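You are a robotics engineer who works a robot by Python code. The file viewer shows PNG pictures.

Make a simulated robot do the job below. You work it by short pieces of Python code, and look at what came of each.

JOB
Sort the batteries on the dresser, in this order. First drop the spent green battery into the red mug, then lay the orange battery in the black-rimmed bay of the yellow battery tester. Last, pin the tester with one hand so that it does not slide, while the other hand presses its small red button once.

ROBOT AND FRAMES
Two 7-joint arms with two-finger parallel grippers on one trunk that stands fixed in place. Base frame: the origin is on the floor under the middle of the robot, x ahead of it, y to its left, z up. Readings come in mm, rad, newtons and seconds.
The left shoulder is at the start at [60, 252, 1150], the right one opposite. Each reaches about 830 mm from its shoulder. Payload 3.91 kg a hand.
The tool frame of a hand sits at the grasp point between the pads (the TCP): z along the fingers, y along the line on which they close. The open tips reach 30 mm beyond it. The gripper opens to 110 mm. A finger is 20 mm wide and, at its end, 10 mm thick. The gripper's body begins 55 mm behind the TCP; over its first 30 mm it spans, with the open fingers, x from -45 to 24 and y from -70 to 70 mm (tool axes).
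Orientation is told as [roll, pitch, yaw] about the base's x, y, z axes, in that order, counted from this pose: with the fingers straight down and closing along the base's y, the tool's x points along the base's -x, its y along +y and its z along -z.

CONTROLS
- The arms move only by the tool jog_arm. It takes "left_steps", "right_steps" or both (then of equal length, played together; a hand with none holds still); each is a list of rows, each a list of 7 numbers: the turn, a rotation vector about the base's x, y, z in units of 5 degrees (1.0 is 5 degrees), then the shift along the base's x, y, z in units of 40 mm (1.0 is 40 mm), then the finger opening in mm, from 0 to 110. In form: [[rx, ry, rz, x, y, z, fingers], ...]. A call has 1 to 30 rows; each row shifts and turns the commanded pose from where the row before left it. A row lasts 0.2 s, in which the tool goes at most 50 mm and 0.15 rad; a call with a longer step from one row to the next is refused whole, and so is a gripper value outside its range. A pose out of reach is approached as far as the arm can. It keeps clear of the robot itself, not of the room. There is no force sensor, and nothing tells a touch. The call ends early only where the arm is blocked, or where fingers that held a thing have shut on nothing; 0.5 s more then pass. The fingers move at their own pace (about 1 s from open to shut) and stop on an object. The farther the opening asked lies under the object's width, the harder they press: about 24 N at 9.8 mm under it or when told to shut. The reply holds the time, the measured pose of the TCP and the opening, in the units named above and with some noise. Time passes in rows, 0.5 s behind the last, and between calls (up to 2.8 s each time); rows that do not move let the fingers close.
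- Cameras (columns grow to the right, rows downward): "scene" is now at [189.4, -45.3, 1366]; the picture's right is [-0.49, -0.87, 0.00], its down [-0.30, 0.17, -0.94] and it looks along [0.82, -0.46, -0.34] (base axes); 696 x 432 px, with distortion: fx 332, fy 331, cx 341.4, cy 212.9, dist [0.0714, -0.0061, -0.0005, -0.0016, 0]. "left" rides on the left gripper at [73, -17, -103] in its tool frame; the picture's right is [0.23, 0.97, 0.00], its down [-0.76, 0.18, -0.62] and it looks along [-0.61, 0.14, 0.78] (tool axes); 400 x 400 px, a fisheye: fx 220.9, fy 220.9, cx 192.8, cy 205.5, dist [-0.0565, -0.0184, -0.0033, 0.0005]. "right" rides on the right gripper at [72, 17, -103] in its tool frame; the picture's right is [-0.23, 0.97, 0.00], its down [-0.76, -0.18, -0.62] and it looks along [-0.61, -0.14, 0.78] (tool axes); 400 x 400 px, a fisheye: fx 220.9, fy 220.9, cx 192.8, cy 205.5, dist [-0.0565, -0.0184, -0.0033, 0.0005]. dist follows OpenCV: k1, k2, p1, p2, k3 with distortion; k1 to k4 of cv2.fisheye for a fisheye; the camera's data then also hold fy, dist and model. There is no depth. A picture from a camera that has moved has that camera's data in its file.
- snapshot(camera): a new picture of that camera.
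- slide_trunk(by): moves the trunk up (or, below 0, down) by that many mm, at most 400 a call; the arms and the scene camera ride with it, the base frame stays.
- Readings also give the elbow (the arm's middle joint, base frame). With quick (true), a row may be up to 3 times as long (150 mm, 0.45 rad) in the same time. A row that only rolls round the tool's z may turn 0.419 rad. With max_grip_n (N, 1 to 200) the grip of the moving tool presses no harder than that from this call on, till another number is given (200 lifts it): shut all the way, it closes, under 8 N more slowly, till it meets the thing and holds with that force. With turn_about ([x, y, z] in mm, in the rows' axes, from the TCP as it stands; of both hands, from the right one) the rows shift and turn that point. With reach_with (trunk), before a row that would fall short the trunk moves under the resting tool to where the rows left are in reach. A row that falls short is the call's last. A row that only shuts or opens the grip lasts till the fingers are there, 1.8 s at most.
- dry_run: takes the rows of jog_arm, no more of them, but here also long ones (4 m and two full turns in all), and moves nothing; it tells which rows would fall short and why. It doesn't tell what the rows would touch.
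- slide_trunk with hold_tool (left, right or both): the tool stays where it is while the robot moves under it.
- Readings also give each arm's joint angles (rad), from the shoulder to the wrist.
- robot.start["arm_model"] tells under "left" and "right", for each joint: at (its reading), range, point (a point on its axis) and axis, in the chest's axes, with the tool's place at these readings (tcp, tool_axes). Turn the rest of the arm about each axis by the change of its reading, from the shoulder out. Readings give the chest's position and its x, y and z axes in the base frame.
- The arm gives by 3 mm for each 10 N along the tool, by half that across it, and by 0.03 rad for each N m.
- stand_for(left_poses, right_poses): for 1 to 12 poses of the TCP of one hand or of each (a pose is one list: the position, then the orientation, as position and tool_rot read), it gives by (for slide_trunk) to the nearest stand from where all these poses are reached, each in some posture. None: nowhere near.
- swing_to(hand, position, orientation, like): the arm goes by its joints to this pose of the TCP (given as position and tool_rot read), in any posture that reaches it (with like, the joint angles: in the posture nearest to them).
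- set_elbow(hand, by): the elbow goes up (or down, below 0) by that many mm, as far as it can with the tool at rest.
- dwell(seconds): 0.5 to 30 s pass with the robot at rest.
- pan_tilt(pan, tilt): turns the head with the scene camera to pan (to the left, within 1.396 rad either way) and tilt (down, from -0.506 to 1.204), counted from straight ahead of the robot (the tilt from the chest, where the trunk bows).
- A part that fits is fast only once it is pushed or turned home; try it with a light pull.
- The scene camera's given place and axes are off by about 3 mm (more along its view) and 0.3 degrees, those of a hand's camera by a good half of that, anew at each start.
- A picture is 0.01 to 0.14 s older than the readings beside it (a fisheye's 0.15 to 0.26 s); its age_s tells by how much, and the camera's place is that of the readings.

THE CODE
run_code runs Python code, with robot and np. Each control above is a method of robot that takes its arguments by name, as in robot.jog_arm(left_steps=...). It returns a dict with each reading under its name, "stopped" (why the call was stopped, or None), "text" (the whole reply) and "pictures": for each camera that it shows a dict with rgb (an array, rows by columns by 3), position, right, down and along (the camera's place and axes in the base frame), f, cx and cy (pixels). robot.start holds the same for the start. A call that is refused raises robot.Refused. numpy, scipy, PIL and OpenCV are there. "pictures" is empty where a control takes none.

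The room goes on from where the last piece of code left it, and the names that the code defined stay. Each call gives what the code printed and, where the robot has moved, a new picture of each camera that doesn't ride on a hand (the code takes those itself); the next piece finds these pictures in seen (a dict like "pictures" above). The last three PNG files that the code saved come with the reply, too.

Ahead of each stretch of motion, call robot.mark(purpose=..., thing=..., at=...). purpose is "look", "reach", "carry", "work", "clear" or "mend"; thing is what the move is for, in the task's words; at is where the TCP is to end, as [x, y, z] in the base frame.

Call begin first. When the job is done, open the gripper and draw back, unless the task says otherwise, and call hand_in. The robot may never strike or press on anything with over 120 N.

Request:
begin()

```text
The code runs in /workdir/runs/start0.
time_s: 0.0
left_position: [365.2, -16.1, 1326.7]
left_tool_rot: [0.0, 0.0, 0.001]
left_finger_gap: 109.9
left_joint angles: [2.712, 0.084, -1.297, 1.299, 2.217, -2.007, 1.461]
left_elbow: [312.4, 250.7, 1369.7]
right_position: [254.7, -349.0, 1325.5]
right_tool_rot: [0.0, -0.002, -0.001]
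right_finger_gap: 109.7
right_joint angles: [0.656, 2.208, 0.637, 1.885, -0.595, 2.011, -2.44]
right_elbow: [37.9, -508.5, 1362.2]
trunk travel left (down, up): [-413.0, 102.0]
chest position: [42.5, 0.8, 1158.1]
chest axes: [[0.9026, 0.0, -0.4304], [0.0, 1.0, 0.0], [0.4304, 0.0, 0.9026]]
head pan, tilt: [-0.508, 0.351]
at 0 s; pictures: scene
```

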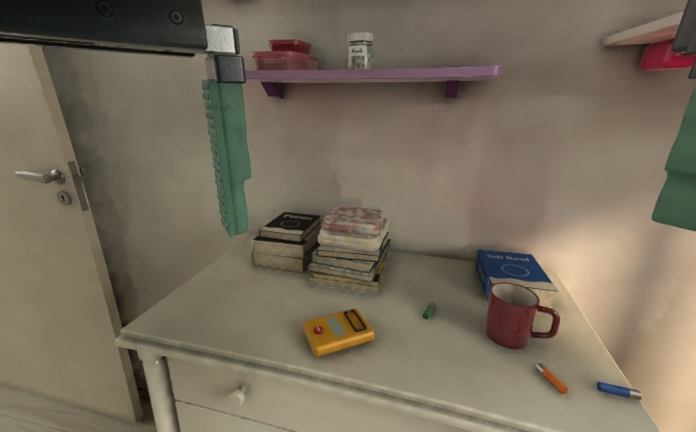

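```python
import pprint
from PIL import Image
s=robot.start
for k,v in s.items():
    if k!='pictures': print(k, v)
P={}
for c in ['scene','left','right']:
    r=robot.snapshot(camera=c)
    p=r['pictures'][c]; P[c]=p
    print(c,{k:v for k,v in p.items() if k!='rgb'})
    im=Image.fromarray(p['rgb']); im=im.resize((im.width*2,im.height*2),Image.LANCZOS); im.save(f'{c}0.png')
```

```text
stopped None
text time_s: 0.0
left_position: [365.2, -16.1, 1326.7]
left_tool_rot: [0.0, 0.0, 0.001]
left_finger_gap: 109.9
left_joint angles: [2.712, 0.084, -1.297, 1.299, 2.217, -2.007, 1.461]
left_elbow: [312.4, 250.7, 1369.7]
right_position: [254.7, -349.0, 1325.5]
right_tool_rot: [0.0, -0.002, -0.001]
right_finger_gap: 109.7
right_joint angles: [0.656, 2.208, 0.637, 1.885, -0.595, 2.011, -2.44]
right_elbow: [37.9, -508.5, 1362.2]
trunk travel left (down, up): [-413.0, 102.0]
chest position: [42.5, 0.8, 1158.1]
chest axes: [[0.9026, 0.0, -0.4304], [0.0, 1.0, 0.0], [0.4304, 0.0, 0.9026]]
head pan, tilt: [-0.508, 0.351]
time_s 0.0
left_position [365.2, -16.1, 1326.7]
left_tool_rot [0.0, 0.0, 0.001]
left_finger_gap 109.9
left_joint angles [2.712, 0.084, -1.297, 1.299, 2.217, -2.007, 1.461]
left_elbow [312.4, 250.7, 1369.7]
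right_position [254.7, -349.0, 1325.5]
right_tool_rot [0.0, -0.002, -0.001]
right_finger_gap 109.7
right_joint angles [0.656, 2.208, 0.637, 1.885, -0.595, 2.011, -2.44]
right_elbow [37.9, -508.5, 1362.2]
trunk travel left (down, up) [-413.0, 102.0]
chest position [42.5, 0.8, 1158.1]
chest axes [[0.9026, 0.0, -0.4304], [0.0, 1.0, 0.0], [0.4304, 0.0, 0.9026]]
head pan, tilt [-0.508, 0.351]
arm_model {'left': {'at': [2.71154, 0.0843, -1.2973, 1.29835, 2.2157, -2.00643, 1.46084], 'range': [[-1.15192, 2.96706], [-0.40143, 2.56563], [-2.56563, 2.56563], [0.03491, 2.51327], [-2.86234, 2.86234], [-2.00713, 2.00713], [-3.00197, 3.00197]], 'point': [[20.0, 182.0, 0.0], [20.0, 252.0, 0.0], [61.5, 260.4, 90.4], [151.9, 251.2, 307.0], [156.6, 172.8, 373.3], [137.4, -15.5, 461.7], [161.0, -15.5, 412.0]], 'axis': [[0.0, -1.0, 0.0], [-0.9089, 0.0, 0.417], [-0.4155, -0.0842, -0.9057], [0.8846, -0.2691, -0.3808], [0.0921, 0.9014, -0.4232], [-0.8971, -0.1094, -0.4281], [-0.4306, -0.0004, 0.9025]], 'slides': [False, False, False, False, False, False, False], 'tcp': [219.2, -15.4, 290.2], 'tool_axes': [[-0.9025, 0.0004, -0.4306], [0.0002, 1.0, 0.0005], [0.4306, 0.0004, -0.9025]]}, 'right': {'at': [0.65694, 2.20749, 0.63687, 1.88478, -0.59568, 2.00992, -2.43945], 'range': [[-1.15192, 2.96706], [-0.40143, 2.56563], [-2.56563, 2.56563], [0.03491, 2.51327], [-2.86234, 2.86234], [-2.00713, 2.00713], [-3.00197, 3.00197]], 'point': [[20.0, -182.0, 0.0], [20.0, -252.0, 0.0], [-16.2, -332.3, 47.0], [-90.5, -509.0, 182.8], [-54.4, -471.2, 271.3], [37.5, -349.0, 413.7], [61.2, -349.1, 364.0]], 'axis': [[0.0, -1.0, 0.0], [-0.7919, 0.0, -0.6107], [-0.3631, -0.804, 0.4708], [-0.8657, 0.478, 0.1488], [0.44, 0.5846, 0.6816], [-0.5825, 0.7635, -0.2789], [0.4315, -0.0003, -0.9021]], 'slides': [False, False, False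, False, False, False, False], 'tcp': [119.5, -349.1, 242.3], 'tool_axes': [[-0.9021, 0.0, -0.4315], [0.0001, 1.0, -0.0003], [0.4315, -0.0003, -0.9021]]}}
scene {'position': array([ 189.4,  -45.3, 1366. ]), 'right': array([-0.4871, -0.8734,  0.    ]), 'down': array([-0.2995,  0.167 , -0.9394]), 'along': array([ 0.8204, -0.4575, -0.3429]), 'f': 332.0, 'cx': 341.4, 'cy': 212.9, 'fy': 331.0, 'dist': array([ 0.0714, -0.0061, -0.0005, -0.0016,  0.    ]), 'model': 'radial', 'age_s': 0.097}
left {'position': array([ 292.2,  -31.6, 1430.9]), 'right': array([-2.259e-01,  9.741e-01,  5.000e-04]), 'down': array([0.7615, 0.1763, 0.6238]), 'along': array([ 0.6076,  0.1413, -0.7817]), 'f': 220.9, 'cx': 192.8, 'cy': 205.5, 'fy': 220.9, 'dist': array([-0.0565, -0.0184, -0.0033,  0.0005]), 'model': 'fisheye', 'age_s': 0.201}
right {'position': array([ 182.2, -331.8, 1427.3]), 'right': array([ 0.227 ,  0.9739, -0.002 ]), 'down': array([ 0.7614, -0.1762,  0.6238]), 'along': array([ 0.6072, -0.1431, -0.7816]), 'f': 220.9, 'cx': 192.8, 'cy': 205.5, 'fy': 220.9, 'dist': array([-0.0565, -0.0184, -0.0033,  0.0005]), 'model': 'fisheye', 'age_s': 0.226}
at 0 s; pictures: scene0.png, left0.png, right0.png
```

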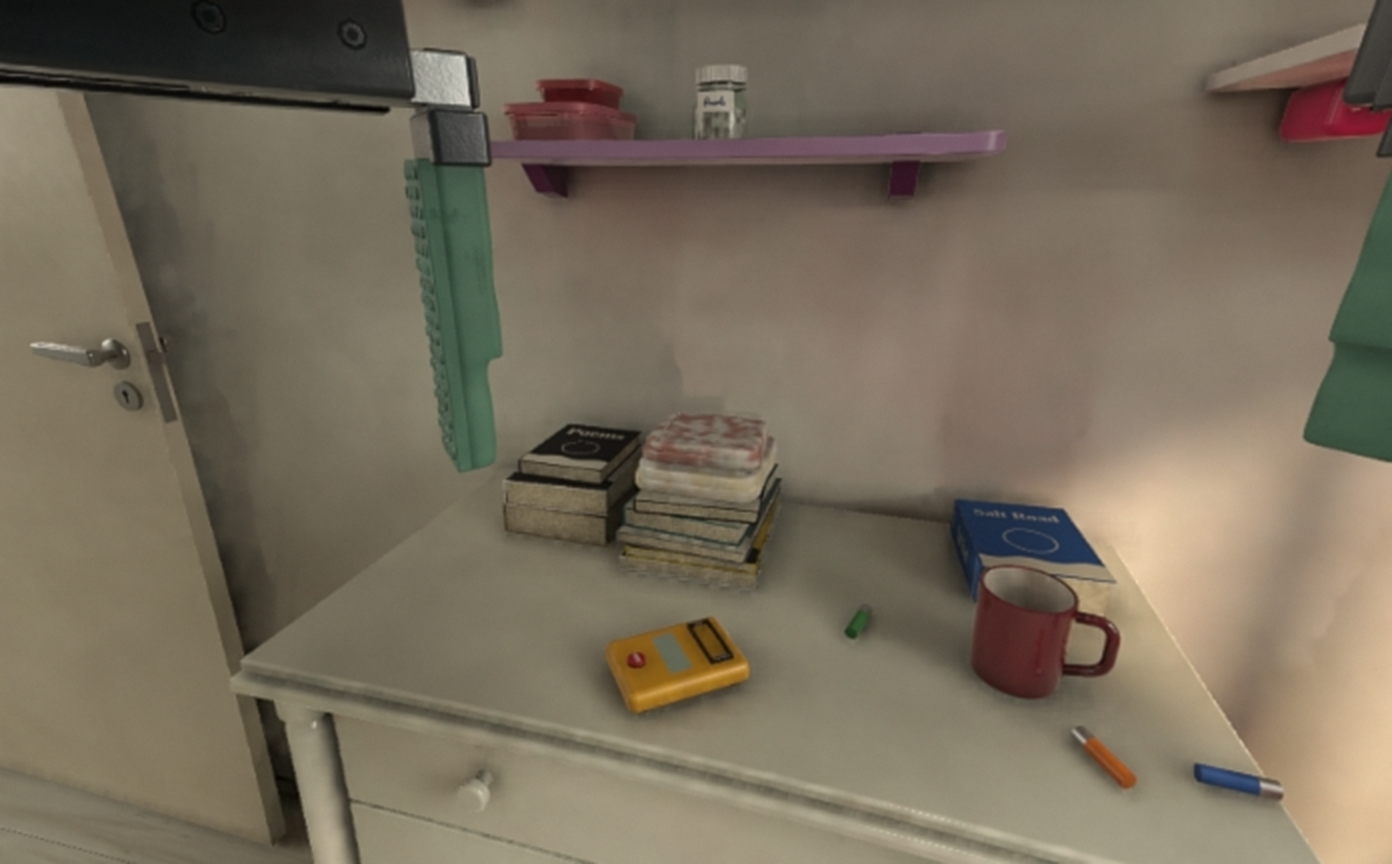

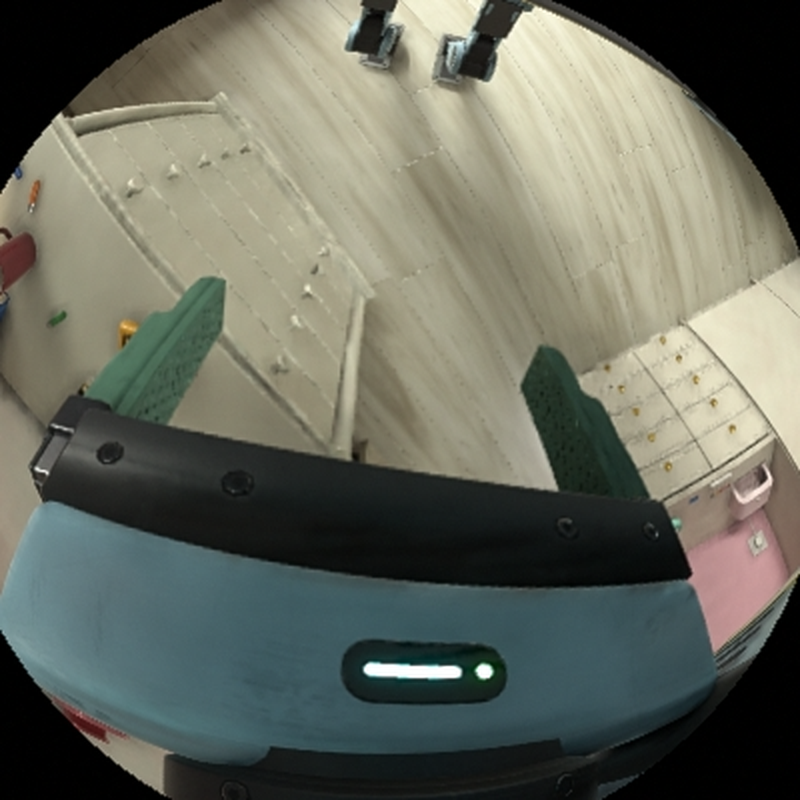

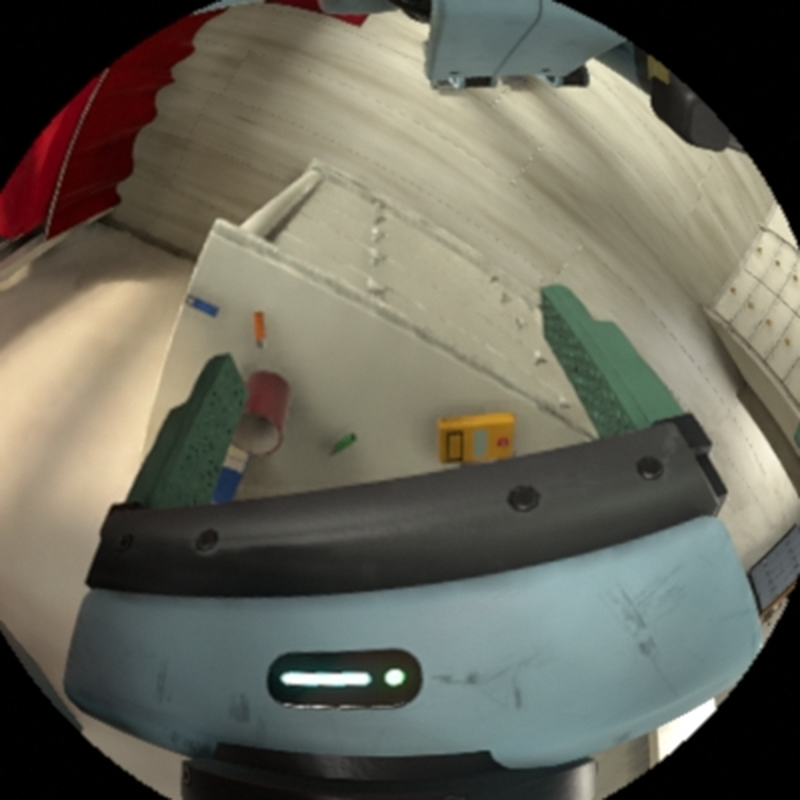

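```python
import cv2
from scipy.spatial.transform import Rotation as Ro
from PIL import ImageDraw
def Kof(p): return np.array([[p['f'],0,p['cx']],[0,p.get('fy',p['f']),p['cy']],[0,0,1.]])
def Rof(p):
    M=np.array([p['right'],p['down'],p['along']],float).T
    u,_,vt=np.linalg.svd(M); return u@vt
def ray(p,uv):
    a=np.array(uv,float).reshape(1,1,2)
    if p['model']=='fisheye': n=cv2.fisheye.undistortPoints(a,Kof(p),np.array(p['dist'],float))
    else: n=cv2.undistortPoints(a,Kof(p),np.array(p['dist'],float))
    d=Rof(p)@np.array([n[0,0,0],n[0,0,1],1]); return np.array(p['position'],float),d/np.linalg.norm(d)
def proj(p,X):
    X=np.atleast_2d(np.array(X,float)); c=(X-np.array(p['position']))@Rof(p)
    if p['model']=='fisheye': uv,_=cv2.fisheye.projectPoints(c.reshape(-1,1,3),np.zeros(3),np.zeros(3),Kof(p),np.array(p['dist'],float))
    else: uv,_=cv2.projectPoints(c.reshape(-1,1,3),np.zeros(3),np.zeros(3),Kof(p),np.array(p['dist'],float))
    return uv.reshape(-1,2)
def tri(*obs):
    A=np.zeros((3,3));b=np.zeros(3);rs=[ray(p,uv) for p,uv in obs]
    for o,d in rs:
        M=np.eye(3)-np.outer(d,d);A+=M;b+=M@o
    X=np.linalg.solve(A,b)
    return X.round(1),[round(float(np.linalg.norm(np.cross(X-o,d))),1) for o,d in rs]
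def onz(p,uv,z):
    o,d=ray(p,uv); return (o+d*(z-o[2])/d[2]).round(1)
def crop(p,box,name,sc=None,pts=None,step=10,gain=1):
    x0,y0,x1,y1=box
    if sc is None: sc=max(1,int(1000/max(x1-x0,y1-y0)))
    im=Image.fromarray(np.clip(p['rgb']*float(gain),0,255).astype(np.uint8)).crop(box).resize(((x1-x0)*sc,(y1-y0)*sc),Image.BICUBIC)
    d=ImageDraw.Draw(im)
    for x in range((x0//step+1)*step,x1,step):
        X=(x-x0+.5)*sc; d.line([X,0,X,8],fill='cyan'); d.text((X+2,8),str(x),fill='cyan')
        for y in range((y0//step+1)*step,y1,step):
            Y=(y-y0+.5)*sc; d.ellipse([X-1,Y-1,X+1,Y+1],fill='cyan')
    for y in range((y0//step+1)*step,y1,step):
        Y=(y-y0+.5)*sc; d.line([0,Y,8,Y],fill='cyan'); d.text((10,Y-4),str(y),fill='cyan')
    if pts is not None:
        for u,v in pts:
            X=(u-x0+.5)*sc;Y=(v-y0+.5)*sc; d.ellipse([X-2,Y-2,X+2,Y+2],fill='magenta')
    im.save(name)
def avg(c,n=6):
    ps=[robot.snapshot(camera=c)['pictures'][c] for i in range(n)]
    p=dict(ps[-1]); p['rgb']=np.mean([q['rgb'] for q in ps],0).round().astype(np.uint8)
    for k in ['position','right','down','along']: p[k]=np.mean([q[k] for q in ps],0)
    return p
S0=avg('scene');R0=avg('right');L0=avg('left')
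crop(S0,(290,290,450,370),'a.png',8)
crop(S0,(470,260,660,420),'b.png',6)
crop(R0,(80,130,280,250),'c.png',7)
```

```text
at 0 s; pictures: a.png, b.png, c.png
```

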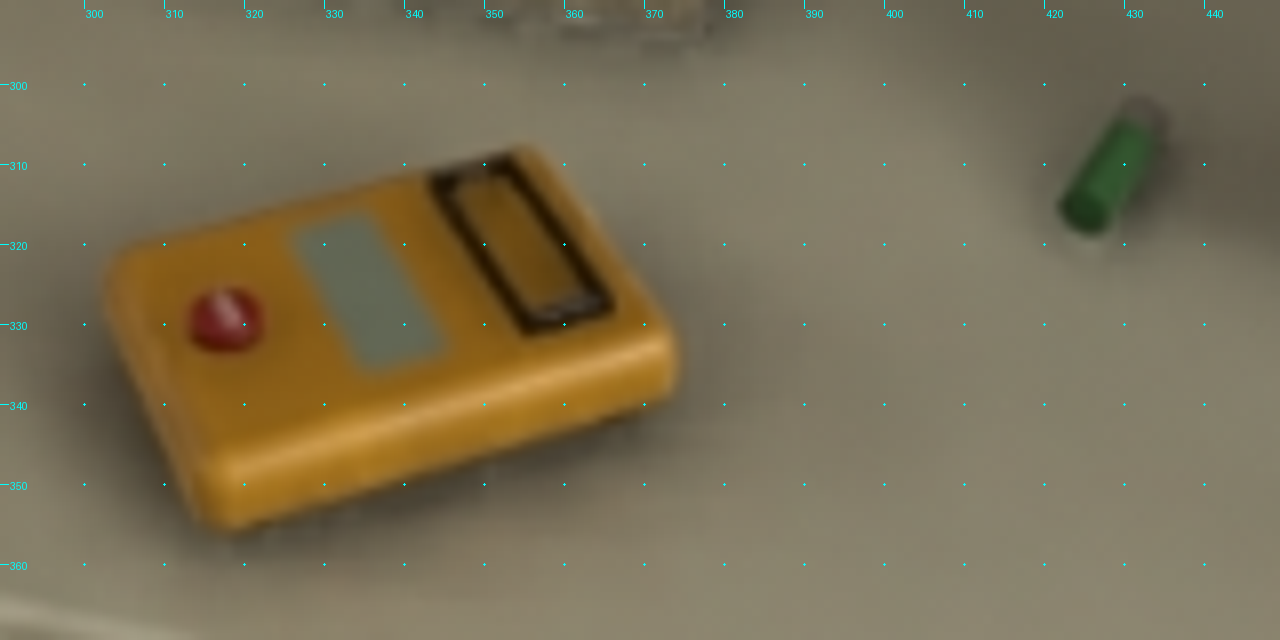

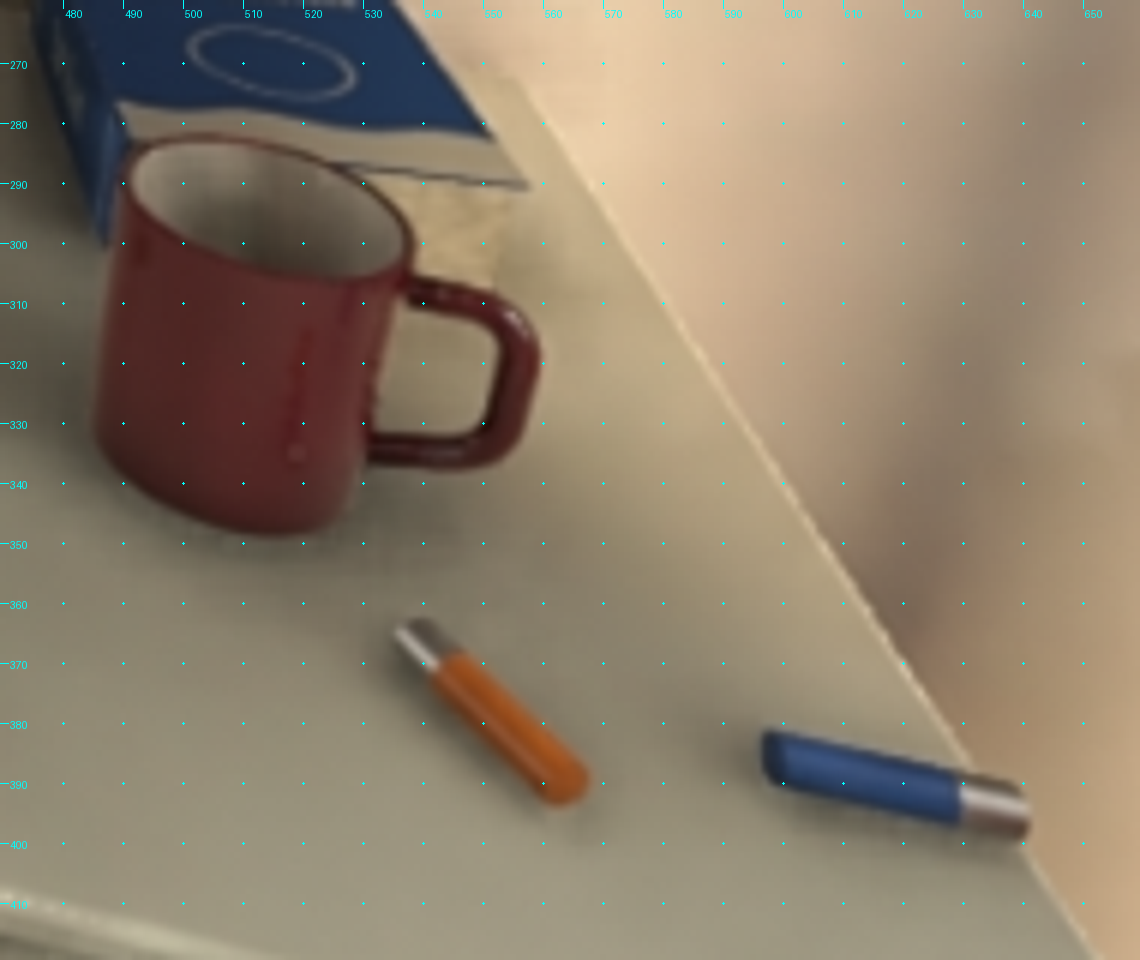

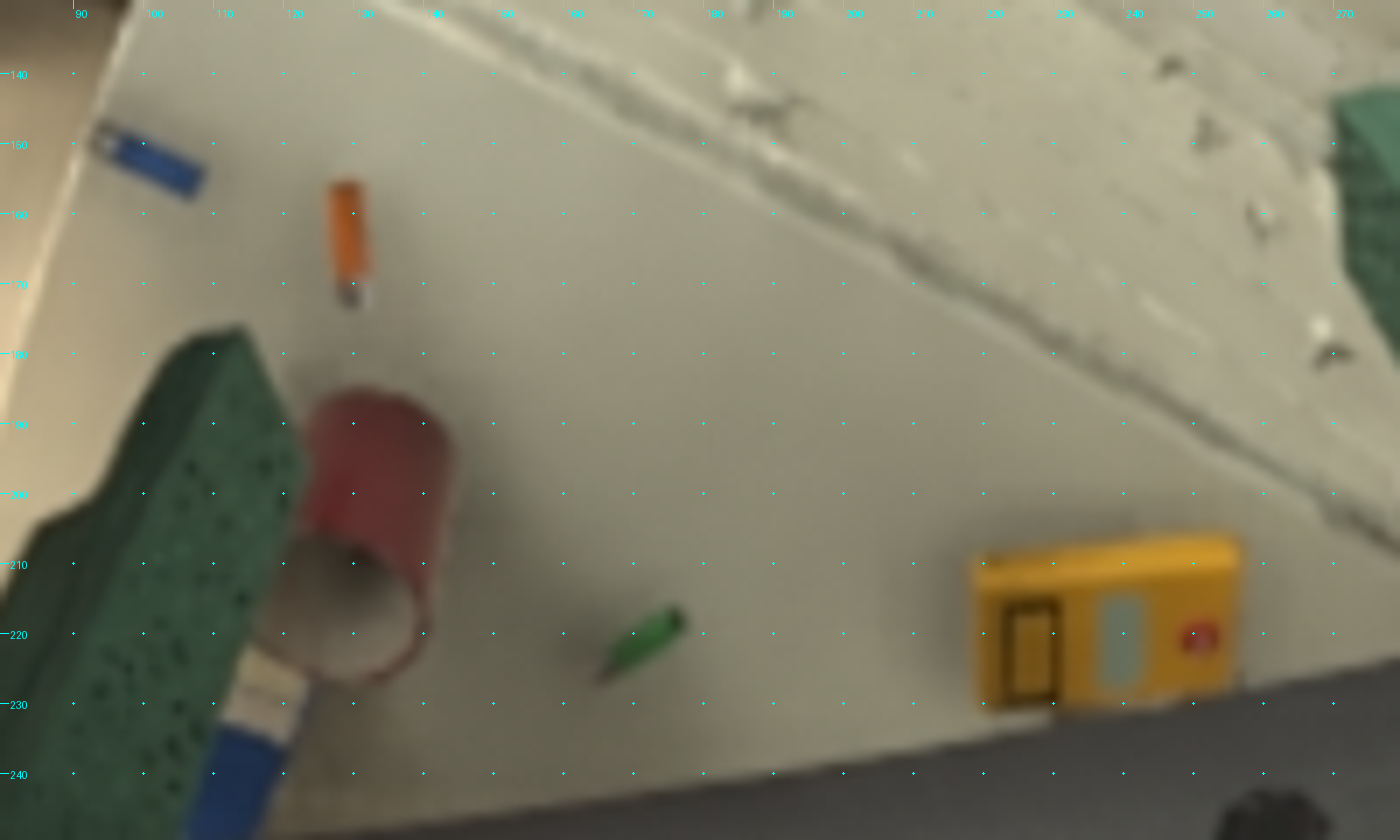

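```python
F={'button':((317.8,328.5),(251,220.7)),
'disp':((335.6,326.2),(239.5,221.3)),
'bay c':((354.6,319.8),(227,222.5)),
'bay near L':((355.3,331.3),(231.2,214.8)),
'bay near R':((366.4,328.2),(222.5,215.2)),
'bay far L':((342.7,311.4),(231.2,229.7)),
'bay far R':((353.5,308.6),(222.8,230.3)),
'green near':((425,316),(176.5,218)),
'green far(green end)':((430.7,307.4),(167.5,224)),
'orange near':((563.3,389.5),(128.8,155.6)),
'orange split':((544.5,370.5),(129.7,169.2)),
'orange far':((538.5,365),(130,173)),
'blue end':((598.5,385.5),(108,155.5)),
'blue split':((629.5,392.3),(96.8,150.5)),
'mug rim':((514,294),(128.3,216.7)),
}
for k,(a,b) in F.items(): print(k,tri((S0,a),(R0,b)))
crop(L0,(0,60,100,200),'a.png',7)
```

```text
button (array([ 661.8, -259.5,  941.8]), [2.9, 2.9])
disp (array([ 659.2, -295.4,  936.1]), [1.6, 1.6])
bay c (array([ 651.7, -334.3,  940.4]), [2.4, 2.4])
bay near L (array([ 622.7, -318.1,  940.8]), [2.1, 2.1])
bay near R (array([ 623.2, -343.8,  936.4]), [2.9, 2.9])
bay far L (array([ 683.2, -325. ,  943. ]), [2.3, 2.3])
bay far R (array([ 684. , -351.5,  939.2]), [2.9, 2.9])
green near (array([ 615.8, -485.3,  919.1]), [1.5, 1.5])
green far(green end) (array([ 637.9, -522.4,  914.1]), [0.9, 0.9])
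orange near (array([ 378.9, -550. ,  919.6]), [2.3, 2.3])
orange split (array([ 416.6, -562.9,  918.8]), [0.4, 0.4])
orange far (array([ 428.9, -567.2,  917.5]), [0.5, 0.5])
blue end (array([ 360. , -607. ,  919.6]), [1.1, 1.1])
blue split (array([ 333.2, -631.1,  922.7]), [0.3, 0.3])
mug rim (array([ 498.6, -577.1, 1016.1]), [1.2, 1.2])
at 0 s; pictures: a.png
```

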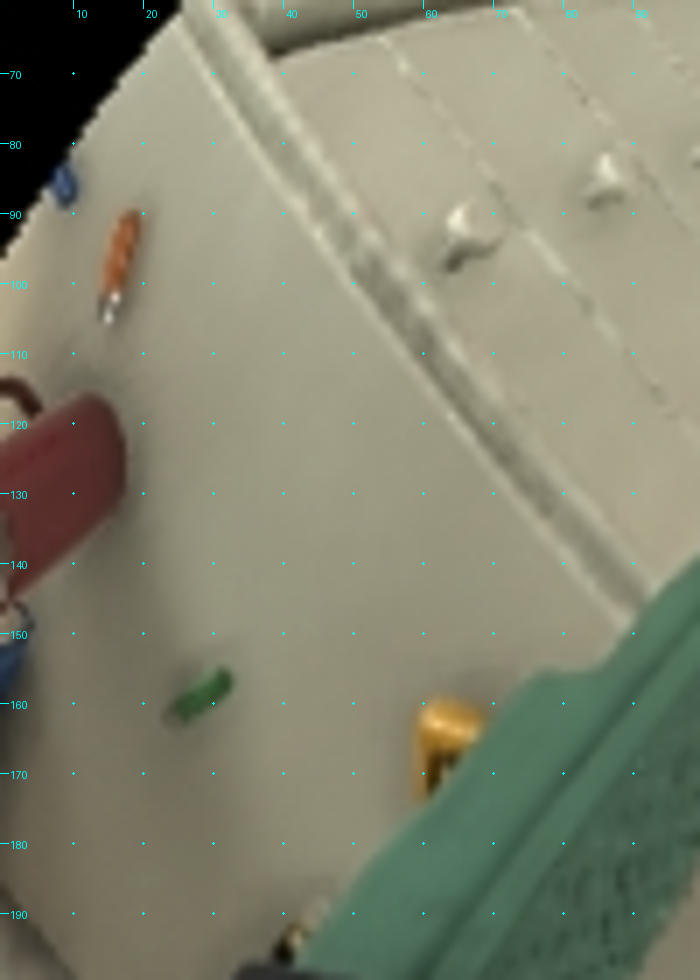

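```python
def topdown(p,z,xr,yr,res,name,gain=1,grid=50,pts=None):
    xs=np.arange(xr[1],xr[0],-res); ys=np.arange(yr[1],yr[0],-res)
    X,Y=np.meshgrid(xs,ys,indexing='ij')
    uv=proj(p,np.c_[X.ravel(),Y.ravel(),np.full(X.size,z)]).reshape(*X.shape,2).astype(np.float32)
    a=cv2.remap(p['rgb'],uv[...,0],uv[...,1],cv2.INTER_CUBIC)
    im=Image.fromarray(np.clip(a*float(gain),0,255).astype(np.uint8)); d=ImageDraw.Draw(im)
    for x in range(int(np.ceil(xr[0]/grid)*grid),int(xr[1]),grid):
        r=(xr[1]-x)/res; d.text((2,r-5),str(x),fill='cyan')
        for y in range(int(np.ceil(yr[0]/grid)*grid),int(yr[1]),grid):
            c=(yr[1]-y)/res; d.ellipse([c-1,r-1,c+1,r+1],fill='cyan')
    for y in range(int(np.ceil(yr[0]/grid)*grid),int(yr[1]),grid):
        d.text(((yr[1]-y)/res-10,2),str(y),fill='cyan')
    if pts is not None:
        for q in pts:
            r=(xr[1]-q[0])/res;c=(yr[1]-q[1])/res; d.ellipse([c-2,r-2,c+2,r+2],fill='magenta')
    im.save(name); return a
topdown(S0,912,(200,1100),(-900,50),1,'a.png',1.3)
def Rtool(rpy): return Ro.from_euler('xyz',rpy).as_matrix()@np.diag([-1.,1,-1])
def rpy_of(R): return Ro.from_matrix(R@np.diag([-1.,1,-1])).as_euler('xyz')
def sf(**k):
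    try:
        r=robot.stand_for(**k); return r['text']
    except robot.Refused as e: return 'REF '+str(e)
d=np.radians
print(sf(right_poses=[[629,-508,938,0,0,d(-58)],[499,-577,1050,0,0,d(-40)],[403,-558,938,0,0,d(-19)],[652,-335,960,0,0,d(-7)]]))
for t in [0,15,30,45]:
    print(t,sf(left_poses=[[662-30*np.sin(d(t))*.76,-259+30*np.sin(d(t))*.65,940+30*np.cos(d(t)),0,-d(t),d(-40)]]))
```

```text
by: None
0 by: None
15 by: None
30 by: None
45 by: None
at 0 s; pictures: scene, a.png
```

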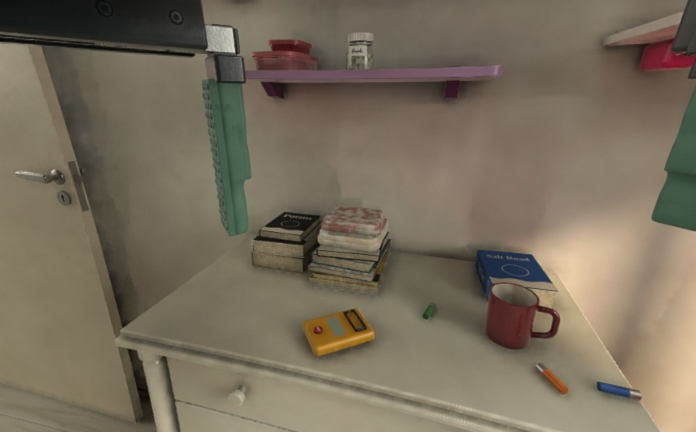

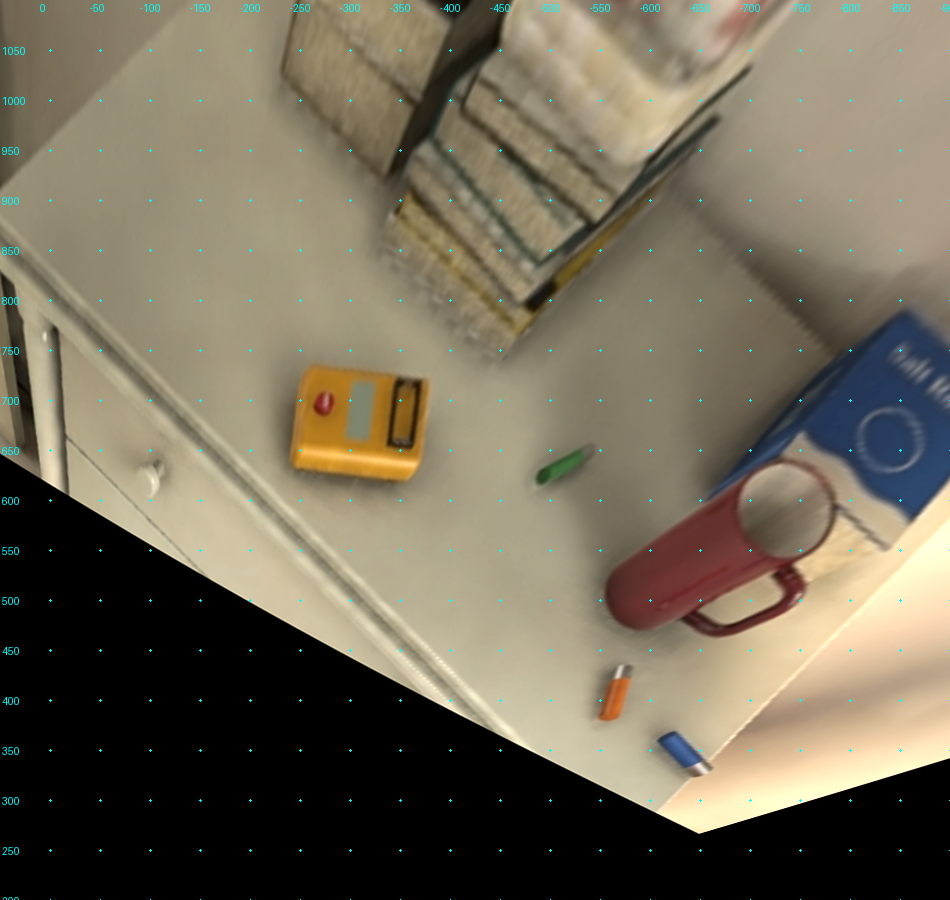

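```python
from scipy.optimize import least_squares
AM=robot.start['arm_model']
def fk_chest(h,q,full=False):
    m=AM[h];R=np.eye(3);t=np.zeros(3);pts=[]
    for i in range(7):
        a=np.array(m['axis'][i]);a/=np.linalg.norm(a);p=np.array(m['point'][i])
        pts.append(R@p+t)
        Ri=Ro.from_rotvec(a*(q[i]-m['at'][i])).as_matrix()
        t=R@(p-Ri@p)+t;R=R@Ri
    T=R@np.array(m['tool_axes']).T
    if full: return R@np.array(m['tcp'])+t,T,np.array(pts)
    return R@np.array(m['tcp'])+t,T
def chest(s): return np.array(s['chest position']),np.array(s['chest axes']).T
def fk(h,q,ch):
    p,T,pts=fk_chest(h,q,True); return ch[1]@p+ch[0],ch[1]@T,pts@ch[1].T+ch[0]
CH=chest(robot.start)
for h in ['left','right']:
    p,T,pts=fk(h,robot.start[h+'_joint angles'],CH);print(p.round(1),T.round(3));print(pts.round(0)); print(np.linalg.norm(np.diff(np.vstack([pts,p]),axis=0),axis=1), np.linalg.norm(pts[3]-pts[1]),np.linalg.norm(pts[5]-pts[3]))
for nm,pose in dict(green=[629,-508,938,0,0,d(-58)],mug=[499,-577,1050,0,0,d(-40)],orange=[403,-558,938,0,0,d(-19)],bay=[652,-335,960,0,0,d(-7)]).items():
    for t in [0,10,20,30]:
        q=list(pose);q[4]=-d(t);print(nm,t,sf(right_poses=[q]))
for t in [45,55,65,75,85]:
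    print(t,sf(left_poses=[[662-30*np.sin(d(t))*.76,-259+30*np.sin(d(t))*.65,940+30*np.cos(d(t)),0,-d(t),d(-40)]]))
```

```text
[ 364.7  -14.6 1325.7] [[-1.     0.002 -0.   ]
 [ 0.002  1.     0.001]
 [ 0.     0.001 -1.   ]]
[[  61.  183. 1149.]
 [  61.  253. 1149.]
 [ 137.  261. 1213.]
 [ 312.  252. 1370.]
 [ 344.  173. 1428.]
 [ 365.  -15. 1516.]
 [ 365.  -15. 1461.]]
[ 70.          99.82127258 234.87987276 102.78149333 208.90075645
  55.01673283 134.98604074] 334.12503198209333 308.6576795347054
[ 254.5 -348.2 1325.2] [[-1.    -0.001 -0.001]
 [-0.001  1.    -0.001]
 [ 0.001 -0.001 -1.   ]]
[[  61. -181. 1149.]
 [  61. -251. 1149.]
 [  48. -331. 1208.]
 [  40. -508. 1362.]
 [ 110. -470. 1426.]
 [ 255. -348. 1515.]
 [ 255. -348. 1460.]]
[ 70.          99.83629872 234.91139339 102.7797119  208.93593993
  55.05979082 134.93895683] 334.17350849079213 308.69726272937606
green 0 by: None
green 10 by: -100.0
green 20 by: -100.0
green 30 by: -100.0
mug 0 by: 0.0
mug 10 by: 0.0
mug 20 by: 0.0
mug 30 by: 0.0
orange 0 by: 0.0
orange 10 by: 0.0
orange 20 by: 0.0
orange 30 by: 0.0
bay 0 by: -100.0
bay 10 by: -100.0
bay 20 by: -100.0
bay 30 by: 0.0
45 by: None
55 by: None
65 by: -100.0
75 by: -200.0
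85 by: -300.0
at 0 s; pictures: scene
```

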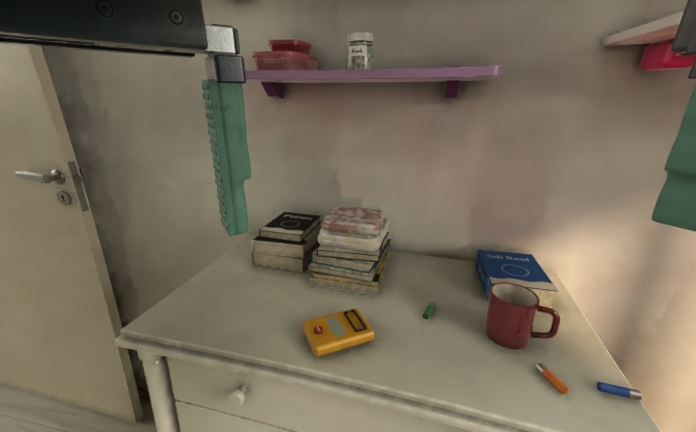

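```python
def tippose(tip,rpy):
    R=Rtool(rpy); return list(np.array(tip)-30*R[:,2])+list(rpy)
for tip in [(622,-250,936),(625,-262,936),(625,-275,936)]:
  for t in [30,35,40,45,50,55,60]:
    print(tip,t,[sf(left_poses=[tippose(tip,[0,-d(t),d(y)])]) for y in (-30,-42,-55)])
for t in [10,15,20]:
  print(t,sf(left_poses=[tippose((625,-255,936),[0,-d(50),d(-42)])],right_poses=[tippose((631,-511,912),[0,-d(t),d(-58)]),tippose((503,-585,980),[0,-d(t),d(-40)]),tippose((403,-558,912),[0,-d(t),d(-19)]),tippose((652,-335,936),[0,-d(t),d(-7)]),tippose((662,-259,936),[0,-d(t),d(10)])]))
crop(S0,(475,270,570,360),'a.png',11,gain=1.4)
crop(R0,(105,175,155,235),'b.png',16,gain=1.4)
```

```text
(622, -250, 936) 30 ['by: None', 'by: None', 'by: None']
(622, -250, 936) 35 ['by: None', 'by: None', 'by: None']
(622, -250, 936) 40 ['by: None', 'by: None', 'by: None']
(622, -250, 936) 45 ['by: None', 'by: None', 'by: -100.0']
(622, -250, 936) 50 ['by: None', 'by: -100.0', 'by: -100.0']
(622, -250, 936) 55 ['by: None', 'by: -100.0', 'by: -100.0']
(622, -250, 936) 60 ['by: None', 'by: -200.0', 'by: -200.0']
(625, -262, 936) 30 ['by: None', 'by: None', 'by: None']
(625, -262, 936) 35 ['by: None', 'by: None', 'by: None']
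(625, -262, 936) 40 ['by: None', 'by: None', 'by: None']
(625, -262, 936) 45 ['by: None', 'by: None', 'by: None']
(625, -262, 936) 50 ['by: None', 'by: None', 'by: -100.0']
(625, -262, 936) 55 ['by: None', 'by: -100.0', 'by: -100.0']
(625, -262, 936) 60 ['by: None', 'by: -100.0', 'by: -200.0']
(625, -275, 936) 30 ['by: None', 'by: None', 'by: None']
(625, -275, 936) 35 ['by: None', 'by: None', 'by: None']
(625, -275, 936) 40 ['by: None', 'by: None', 'by: None']
(625, -275, 936) 45 ['by: None', 'by: None', 'by: None']
(625, -275, 936) 50 ['by: None', 'by: None', 'by: None']
(625, -275, 936) 55 ['by: None', 'by: None', 'by: -100.0']
(625, -275, 936) 60 ['by: None', 'by: -100.0', 'by: -200.0']
10 by: -100.0
15 by: -100.0
20 by: -100.0
at 0 s; pictures: scene, a.png, b.png
```

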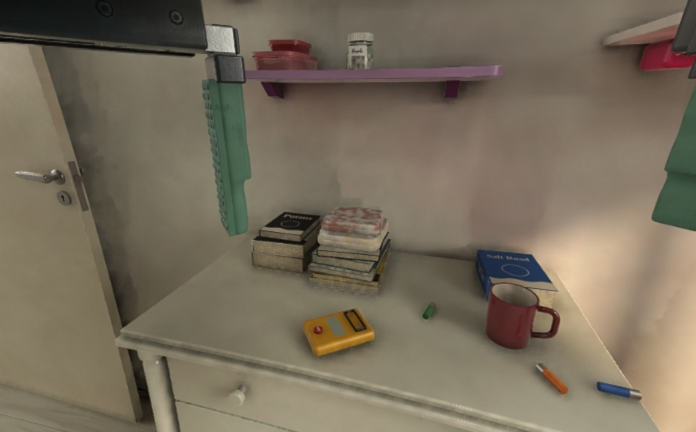

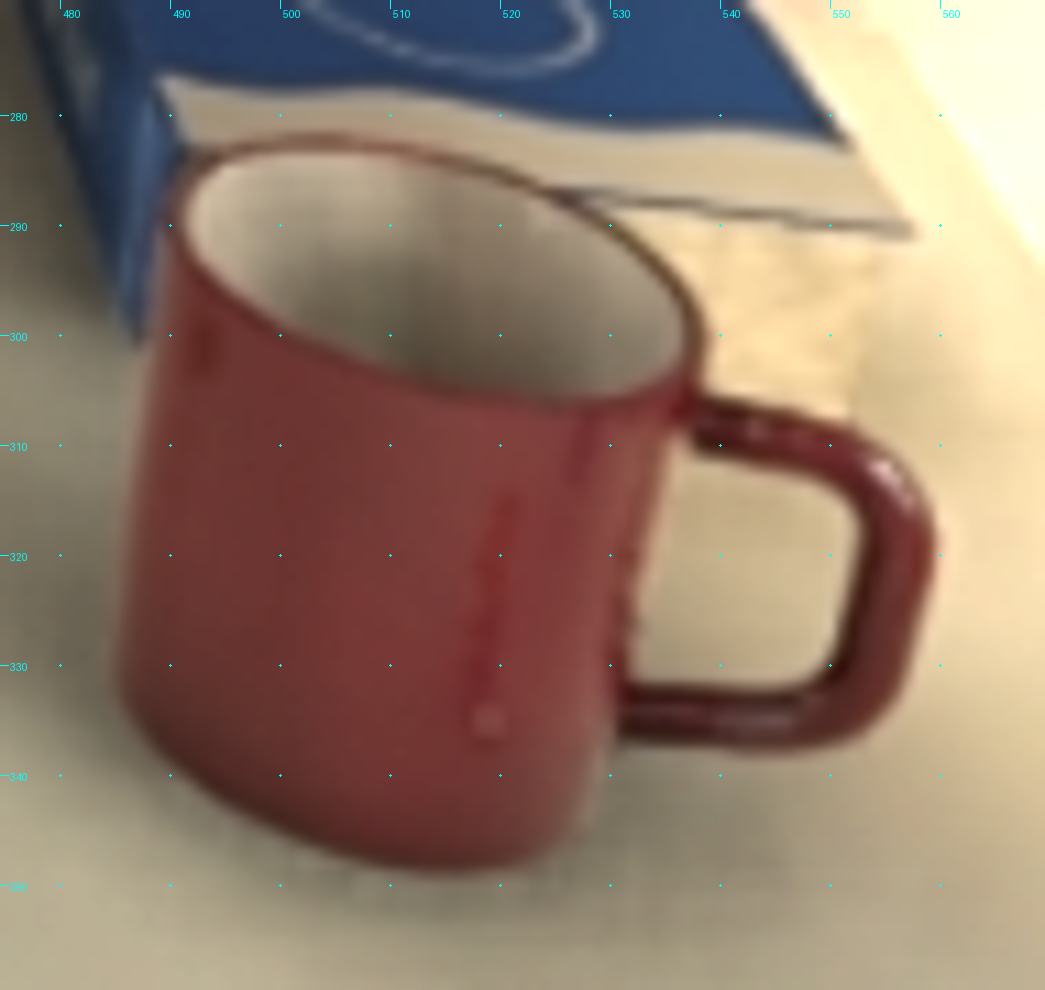

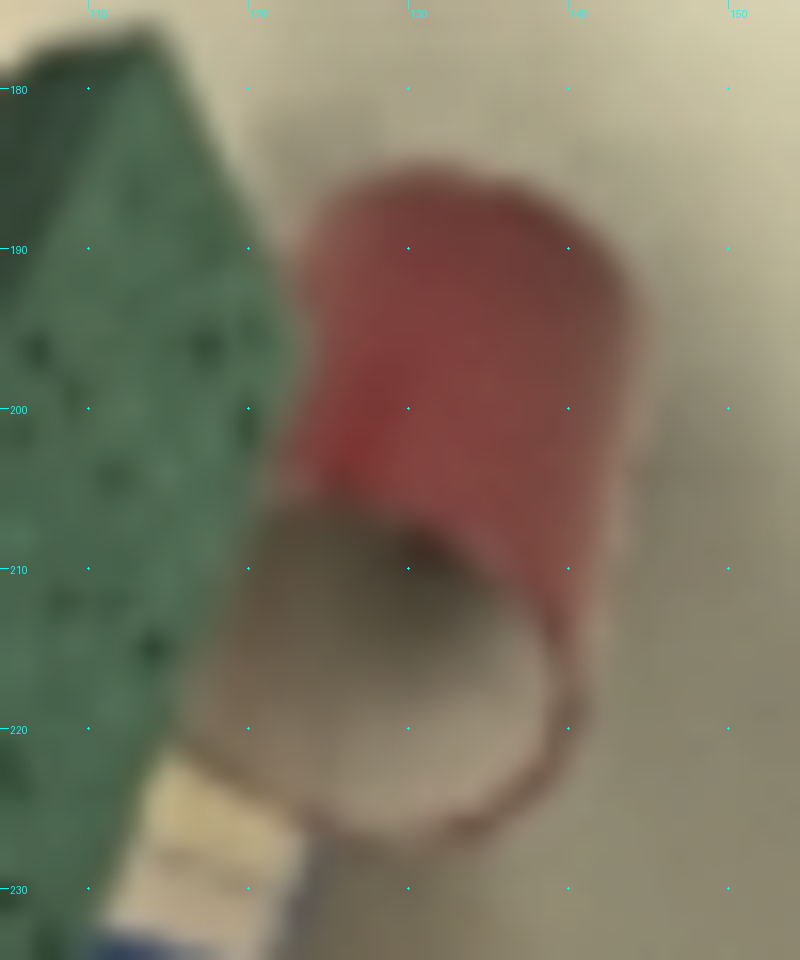

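```python
def fitcirc(obs,x0):
    def f(x):
        r=[]
        for p,pts in obs:
            for uv in pts:
                o,dd=ray(p,uv);X=o+dd*(x[2]-o[2])/dd[2]; r.append(np.hypot(*(X[:2]-x[:2]))-x[3])
        return np.array(r)
    s=least_squares(f,x0);return s.x.round(1),s.fun.round(1)
mugobs=[(S0,[(491.3,289),(494,285),(503,283.2),(515,284.7),(526,288.3),(534,294.5),(537,300),(534,304.5),(526,306.3),(513,304.7),(501,299.7),(494,294.3)]),(R0,[(125,205.7),(131,207.3),(136.5,211.5),(139.2,217.5),(137,223),(130,226.3),(123,225),(117,221)])]
print(fitcirc(mugobs,[500,-580,1010,35]))
def ik(h,pos,R,q0,ch,w=0.5):
    rg=np.array(AM[h]['range']);q0=np.clip(q0,rg[:,0]+1e-3,rg[:,1]-1e-3)
    def f(q):
        p,T,_=fk(h,q,ch); return np.r_[p-pos,200*Ro.from_matrix(T@R.T).as_rotvec(),w*(q-q0)]
    s=least_squares(f,q0,bounds=(rg[:,0],rg[:,1]));return s.x,np.linalg.norm(s.fun[:6])
from scipy.spatial.transform import Slerp
from scipy.interpolate import PchipInterpolator
def path(way,step=36,rstep=0.11,ease=True,n=None):
    """way: list of (pos,R,grip); smooth path through them -> rows"""
    Pp=np.array([w[0] for w in way],float);Rs=Ro.from_matrix([w[1] for w in way]);G=np.array([w[2] for w in way],float)
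    seg=[max(np.linalg.norm(Pp[i+1]-Pp[i])/step,(Rs[i+1]*Rs[i].inv()).magnitude()/rstep,1e-3) for i in range(len(way)-1)]
    s=np.r_[0,np.cumsum(seg)]
    if n is None: n=max(2,int(np.ceil(s[-1]*(1.2 if ease else 1))))
    t=np.linspace(0,1,n+1)
    if ease:
        v=np.minimum(1,np.minimum(np.arange(n)+1,n-np.arange(n))/max(1.5,min(3,n/3.)));t=np.r_[0,np.cumsum(v)]/v.sum()
    u=np.clip(t*s[-1],0,s[-1]);pp=PchipInterpolator(s,Pp)(u);rr=Slerp(s,Rs)(u);gg=np.interp(u,s,G)
    rows=[list(np.degrees((rr[i+1]*rr[i].inv()).as_rotvec())/5)+list((pp[i+1]-pp[i])/40)+[float(gg[i+1])] for i in range(n)]
    a=np.array(rows)
    if np.linalg.norm(a[:,3:6],axis=1).max()*40>49 or np.radians(np.linalg.norm(a[:,:3],axis=1).max()*5)>0.147: return path(way,step,rstep,ease,n+1)
    return [[float(x) for x in r] for r in rows]
def cur(h,s): return np.array(s[h+'_position'],float),Rtool(s[h+'_tool_rot'])
st=robot.start
Rg=Rtool([0,-d(15),d(-58)]); gtip=np.array([631,-511,914.])
pre=gtip-(30+70)*Rg[:,2]
p0,Rr0=cur('right',st)
rows=path([(p0,Rr0,110),(np.array([520,-450,1130.]),Rtool([0,-d(12),d(-42)]),60),(pre,Rg,45)])
print(len(rows),robot.dry_run(right_steps=rows)['text'])
for uv in [(501,70),(605,42),(640,66),(245,75)]:
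    o,dd=ray(S0,uv)
    print(uv,[ (o+dd*(k-(o[0]-o[1]))/(dd[0]-dd[1])).round() for k in (1530,1350)])
```

```text
(array([ 503.8, -587.4, 1008.4,   36.4]), array([ 1.1,  1.3,  0.6,  0.2,  1.4, -0.5, -0.1,  0.2,  0.5,  0.7, -0. ,
        0.2, -0.2, -0.1, -0.5, -0.8, -1.6, -0.2, -0.9, -1.3]))
17 every row is in reach
(501, 70) [array([ 751., -779., 1407.]), array([ 673., -677., 1401.])]
(605, 42) [array([ 621., -909., 1451.]), array([ 561., -789., 1439.])]
(640, 66) [array([ 571., -959., 1403.]), array([ 518., -832., 1398.])]
(245, 75) [array([1220., -310., 1405.]), array([1077., -273., 1400.])]
at 0 s; pictures: scene
```

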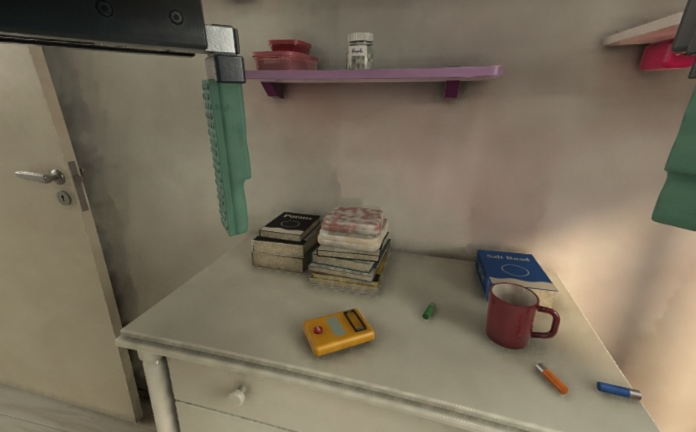

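```python
robot.mark(purpose='reach',thing='spent green battery',at=[float(x) for x in gtip-30*Rg[:,2]])
st=robot.slide_trunk(by=-100);print(st['text'])
CH=chest(st)
p0,Rr0=cur('right',st)
rows=path([(p0,Rr0,110),(np.array([520,-440,1110.]),Rtool([0,-d(12),d(-44)]),60),(pre,Rg,45),(gtip-30*Rg[:,2],Rg,45)])
print(len(rows),robot.dry_run(right_steps=rows)['text'])
S1=avg('scene');R1=avg('right');L1=avg('left')
crop(R1,(40,120,320,280),'a.png',5)
```

```text
time_s: 1.8
left_position: [398.6, -14.9, 1193.4]
left_tool_rot: [0.001, 0.111, -0.001]
left_finger_gap: 109.9
left_joint angles: [2.728, 0.084, -1.29, 1.302, 2.217, -2.011, 1.468]
left_elbow: [352.9, 253.7, 1242.3]
right_position: [254.3, -348.2, 1227.1]
right_tool_rot: [-0.003, -0.004, 0.0]
right_finger_gap: 109.7
right_joint angles: [0.88, 2.22, 0.571, 1.92, -0.56, 2.011, -2.449]
right_elbow: [37.6, -509.4, 1261.7]
trunk travel left (down, up): [-313.0, 202.0]
chest position: [61.6, 0.2, 1061.6]
chest axes: [[0.8397, -0.0001, -0.5431], [0.0, 1.0, -0.0001], [0.5431, 0.0001, 0.8397]]
head pan, tilt: [-0.508, 0.349]
the left hand was carried 33.0 mm aside
18 every row is in reach
at 2 s; pictures: scene, a.png
```

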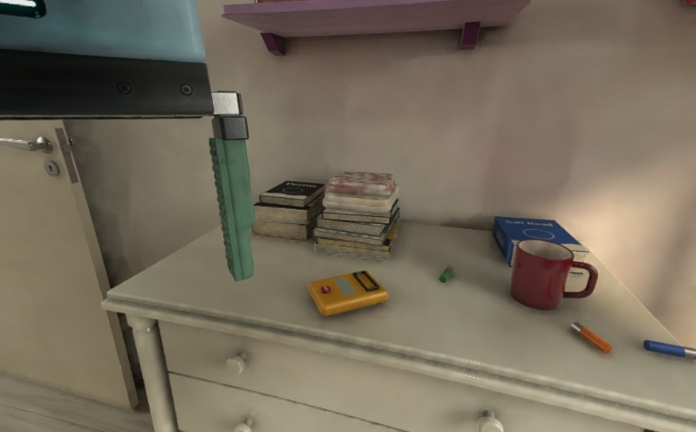

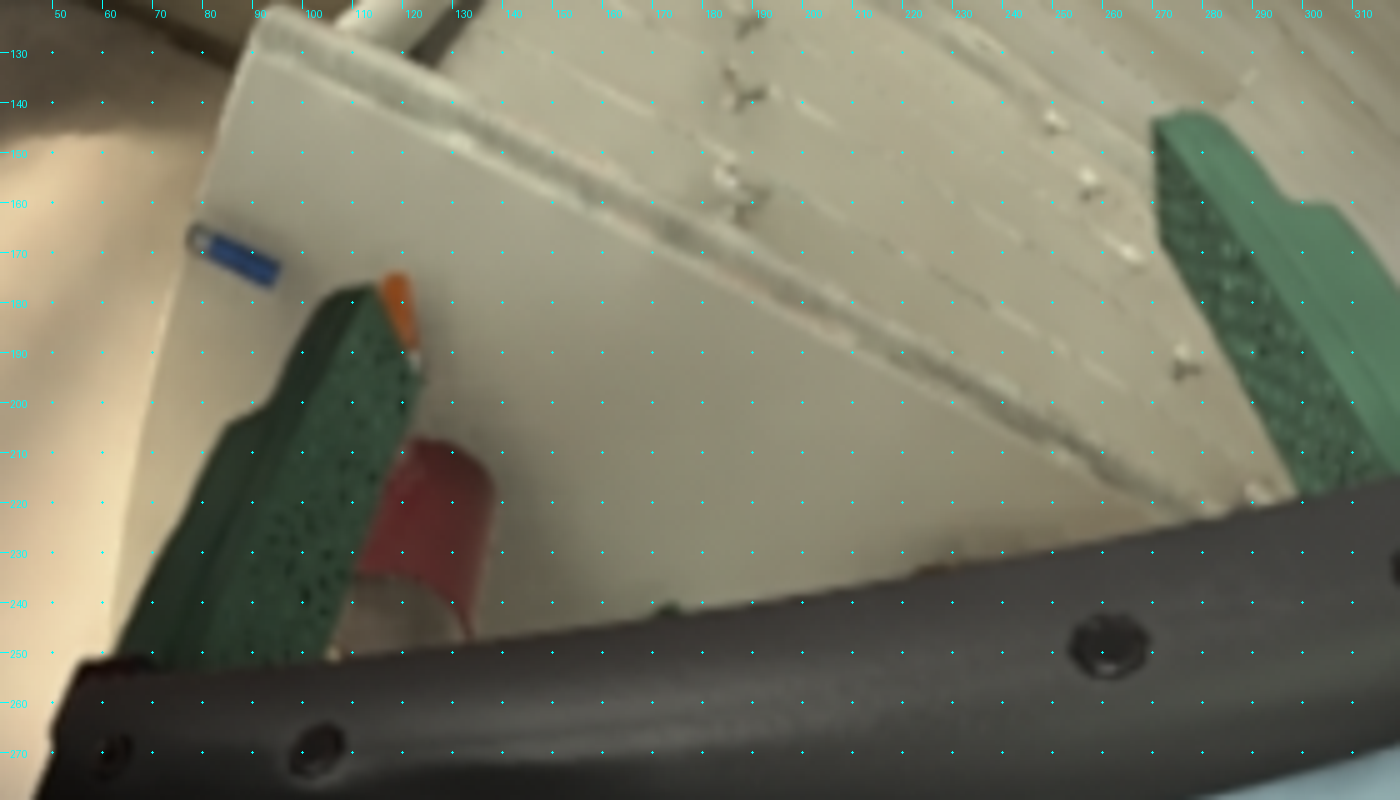

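```python
def show(s,h=None):
    for k in ['stopped','time_s']+[hh+x for hh in ([h] if h else ['left','right']) for x in ['_position','_tool_rot','_finger_gap','_joint angles','_elbow']]+['chest position']: print(k,s[k])
    ex=[l for l in s['text'].split('\n') if l.split(':')[0] not in s]
    if ex: print(ex)
rows=path([(p0,Rr0,110),(np.array([520,-440,1110.]),Rtool([0,-d(12),d(-44)]),60),(pre,Rg,45)])
robot.mark(purpose='reach',thing='spent green battery',at=[float(x) for x in gtip-30*Rg[:,2]])
st=robot.jog_arm(right_steps=rows);show(st,'right');print(pre)
cmdR=(pre.copy(),Rg.copy())
S2=avg('scene');R2=avg('right')
crop(R2,(0,0,400,400),'a.png',3,step=20,gain=1.2,pts=proj(R2,[[616,-485,919],[645,-535,919],[662,-259,942],[652,-334,940]]))
```

```text
stopped None
time_s 5.4
right_position [616.8, -491.5, 1011.0]
right_tool_rot [0.002, -0.259, -1.011]
right_finger_gap 45.0
right_joint angles [-0.218, 2.421, 0.552, 1.171, -1.126, 1.33, -1.977]
right_elbow [280.4, -461.6, 1216.7]
chest position [61.9, 0.2, 1061.6]
[ 617.2846802  -489.05090016 1010.59258263]
at 5 s; pictures: scene, a.png
```

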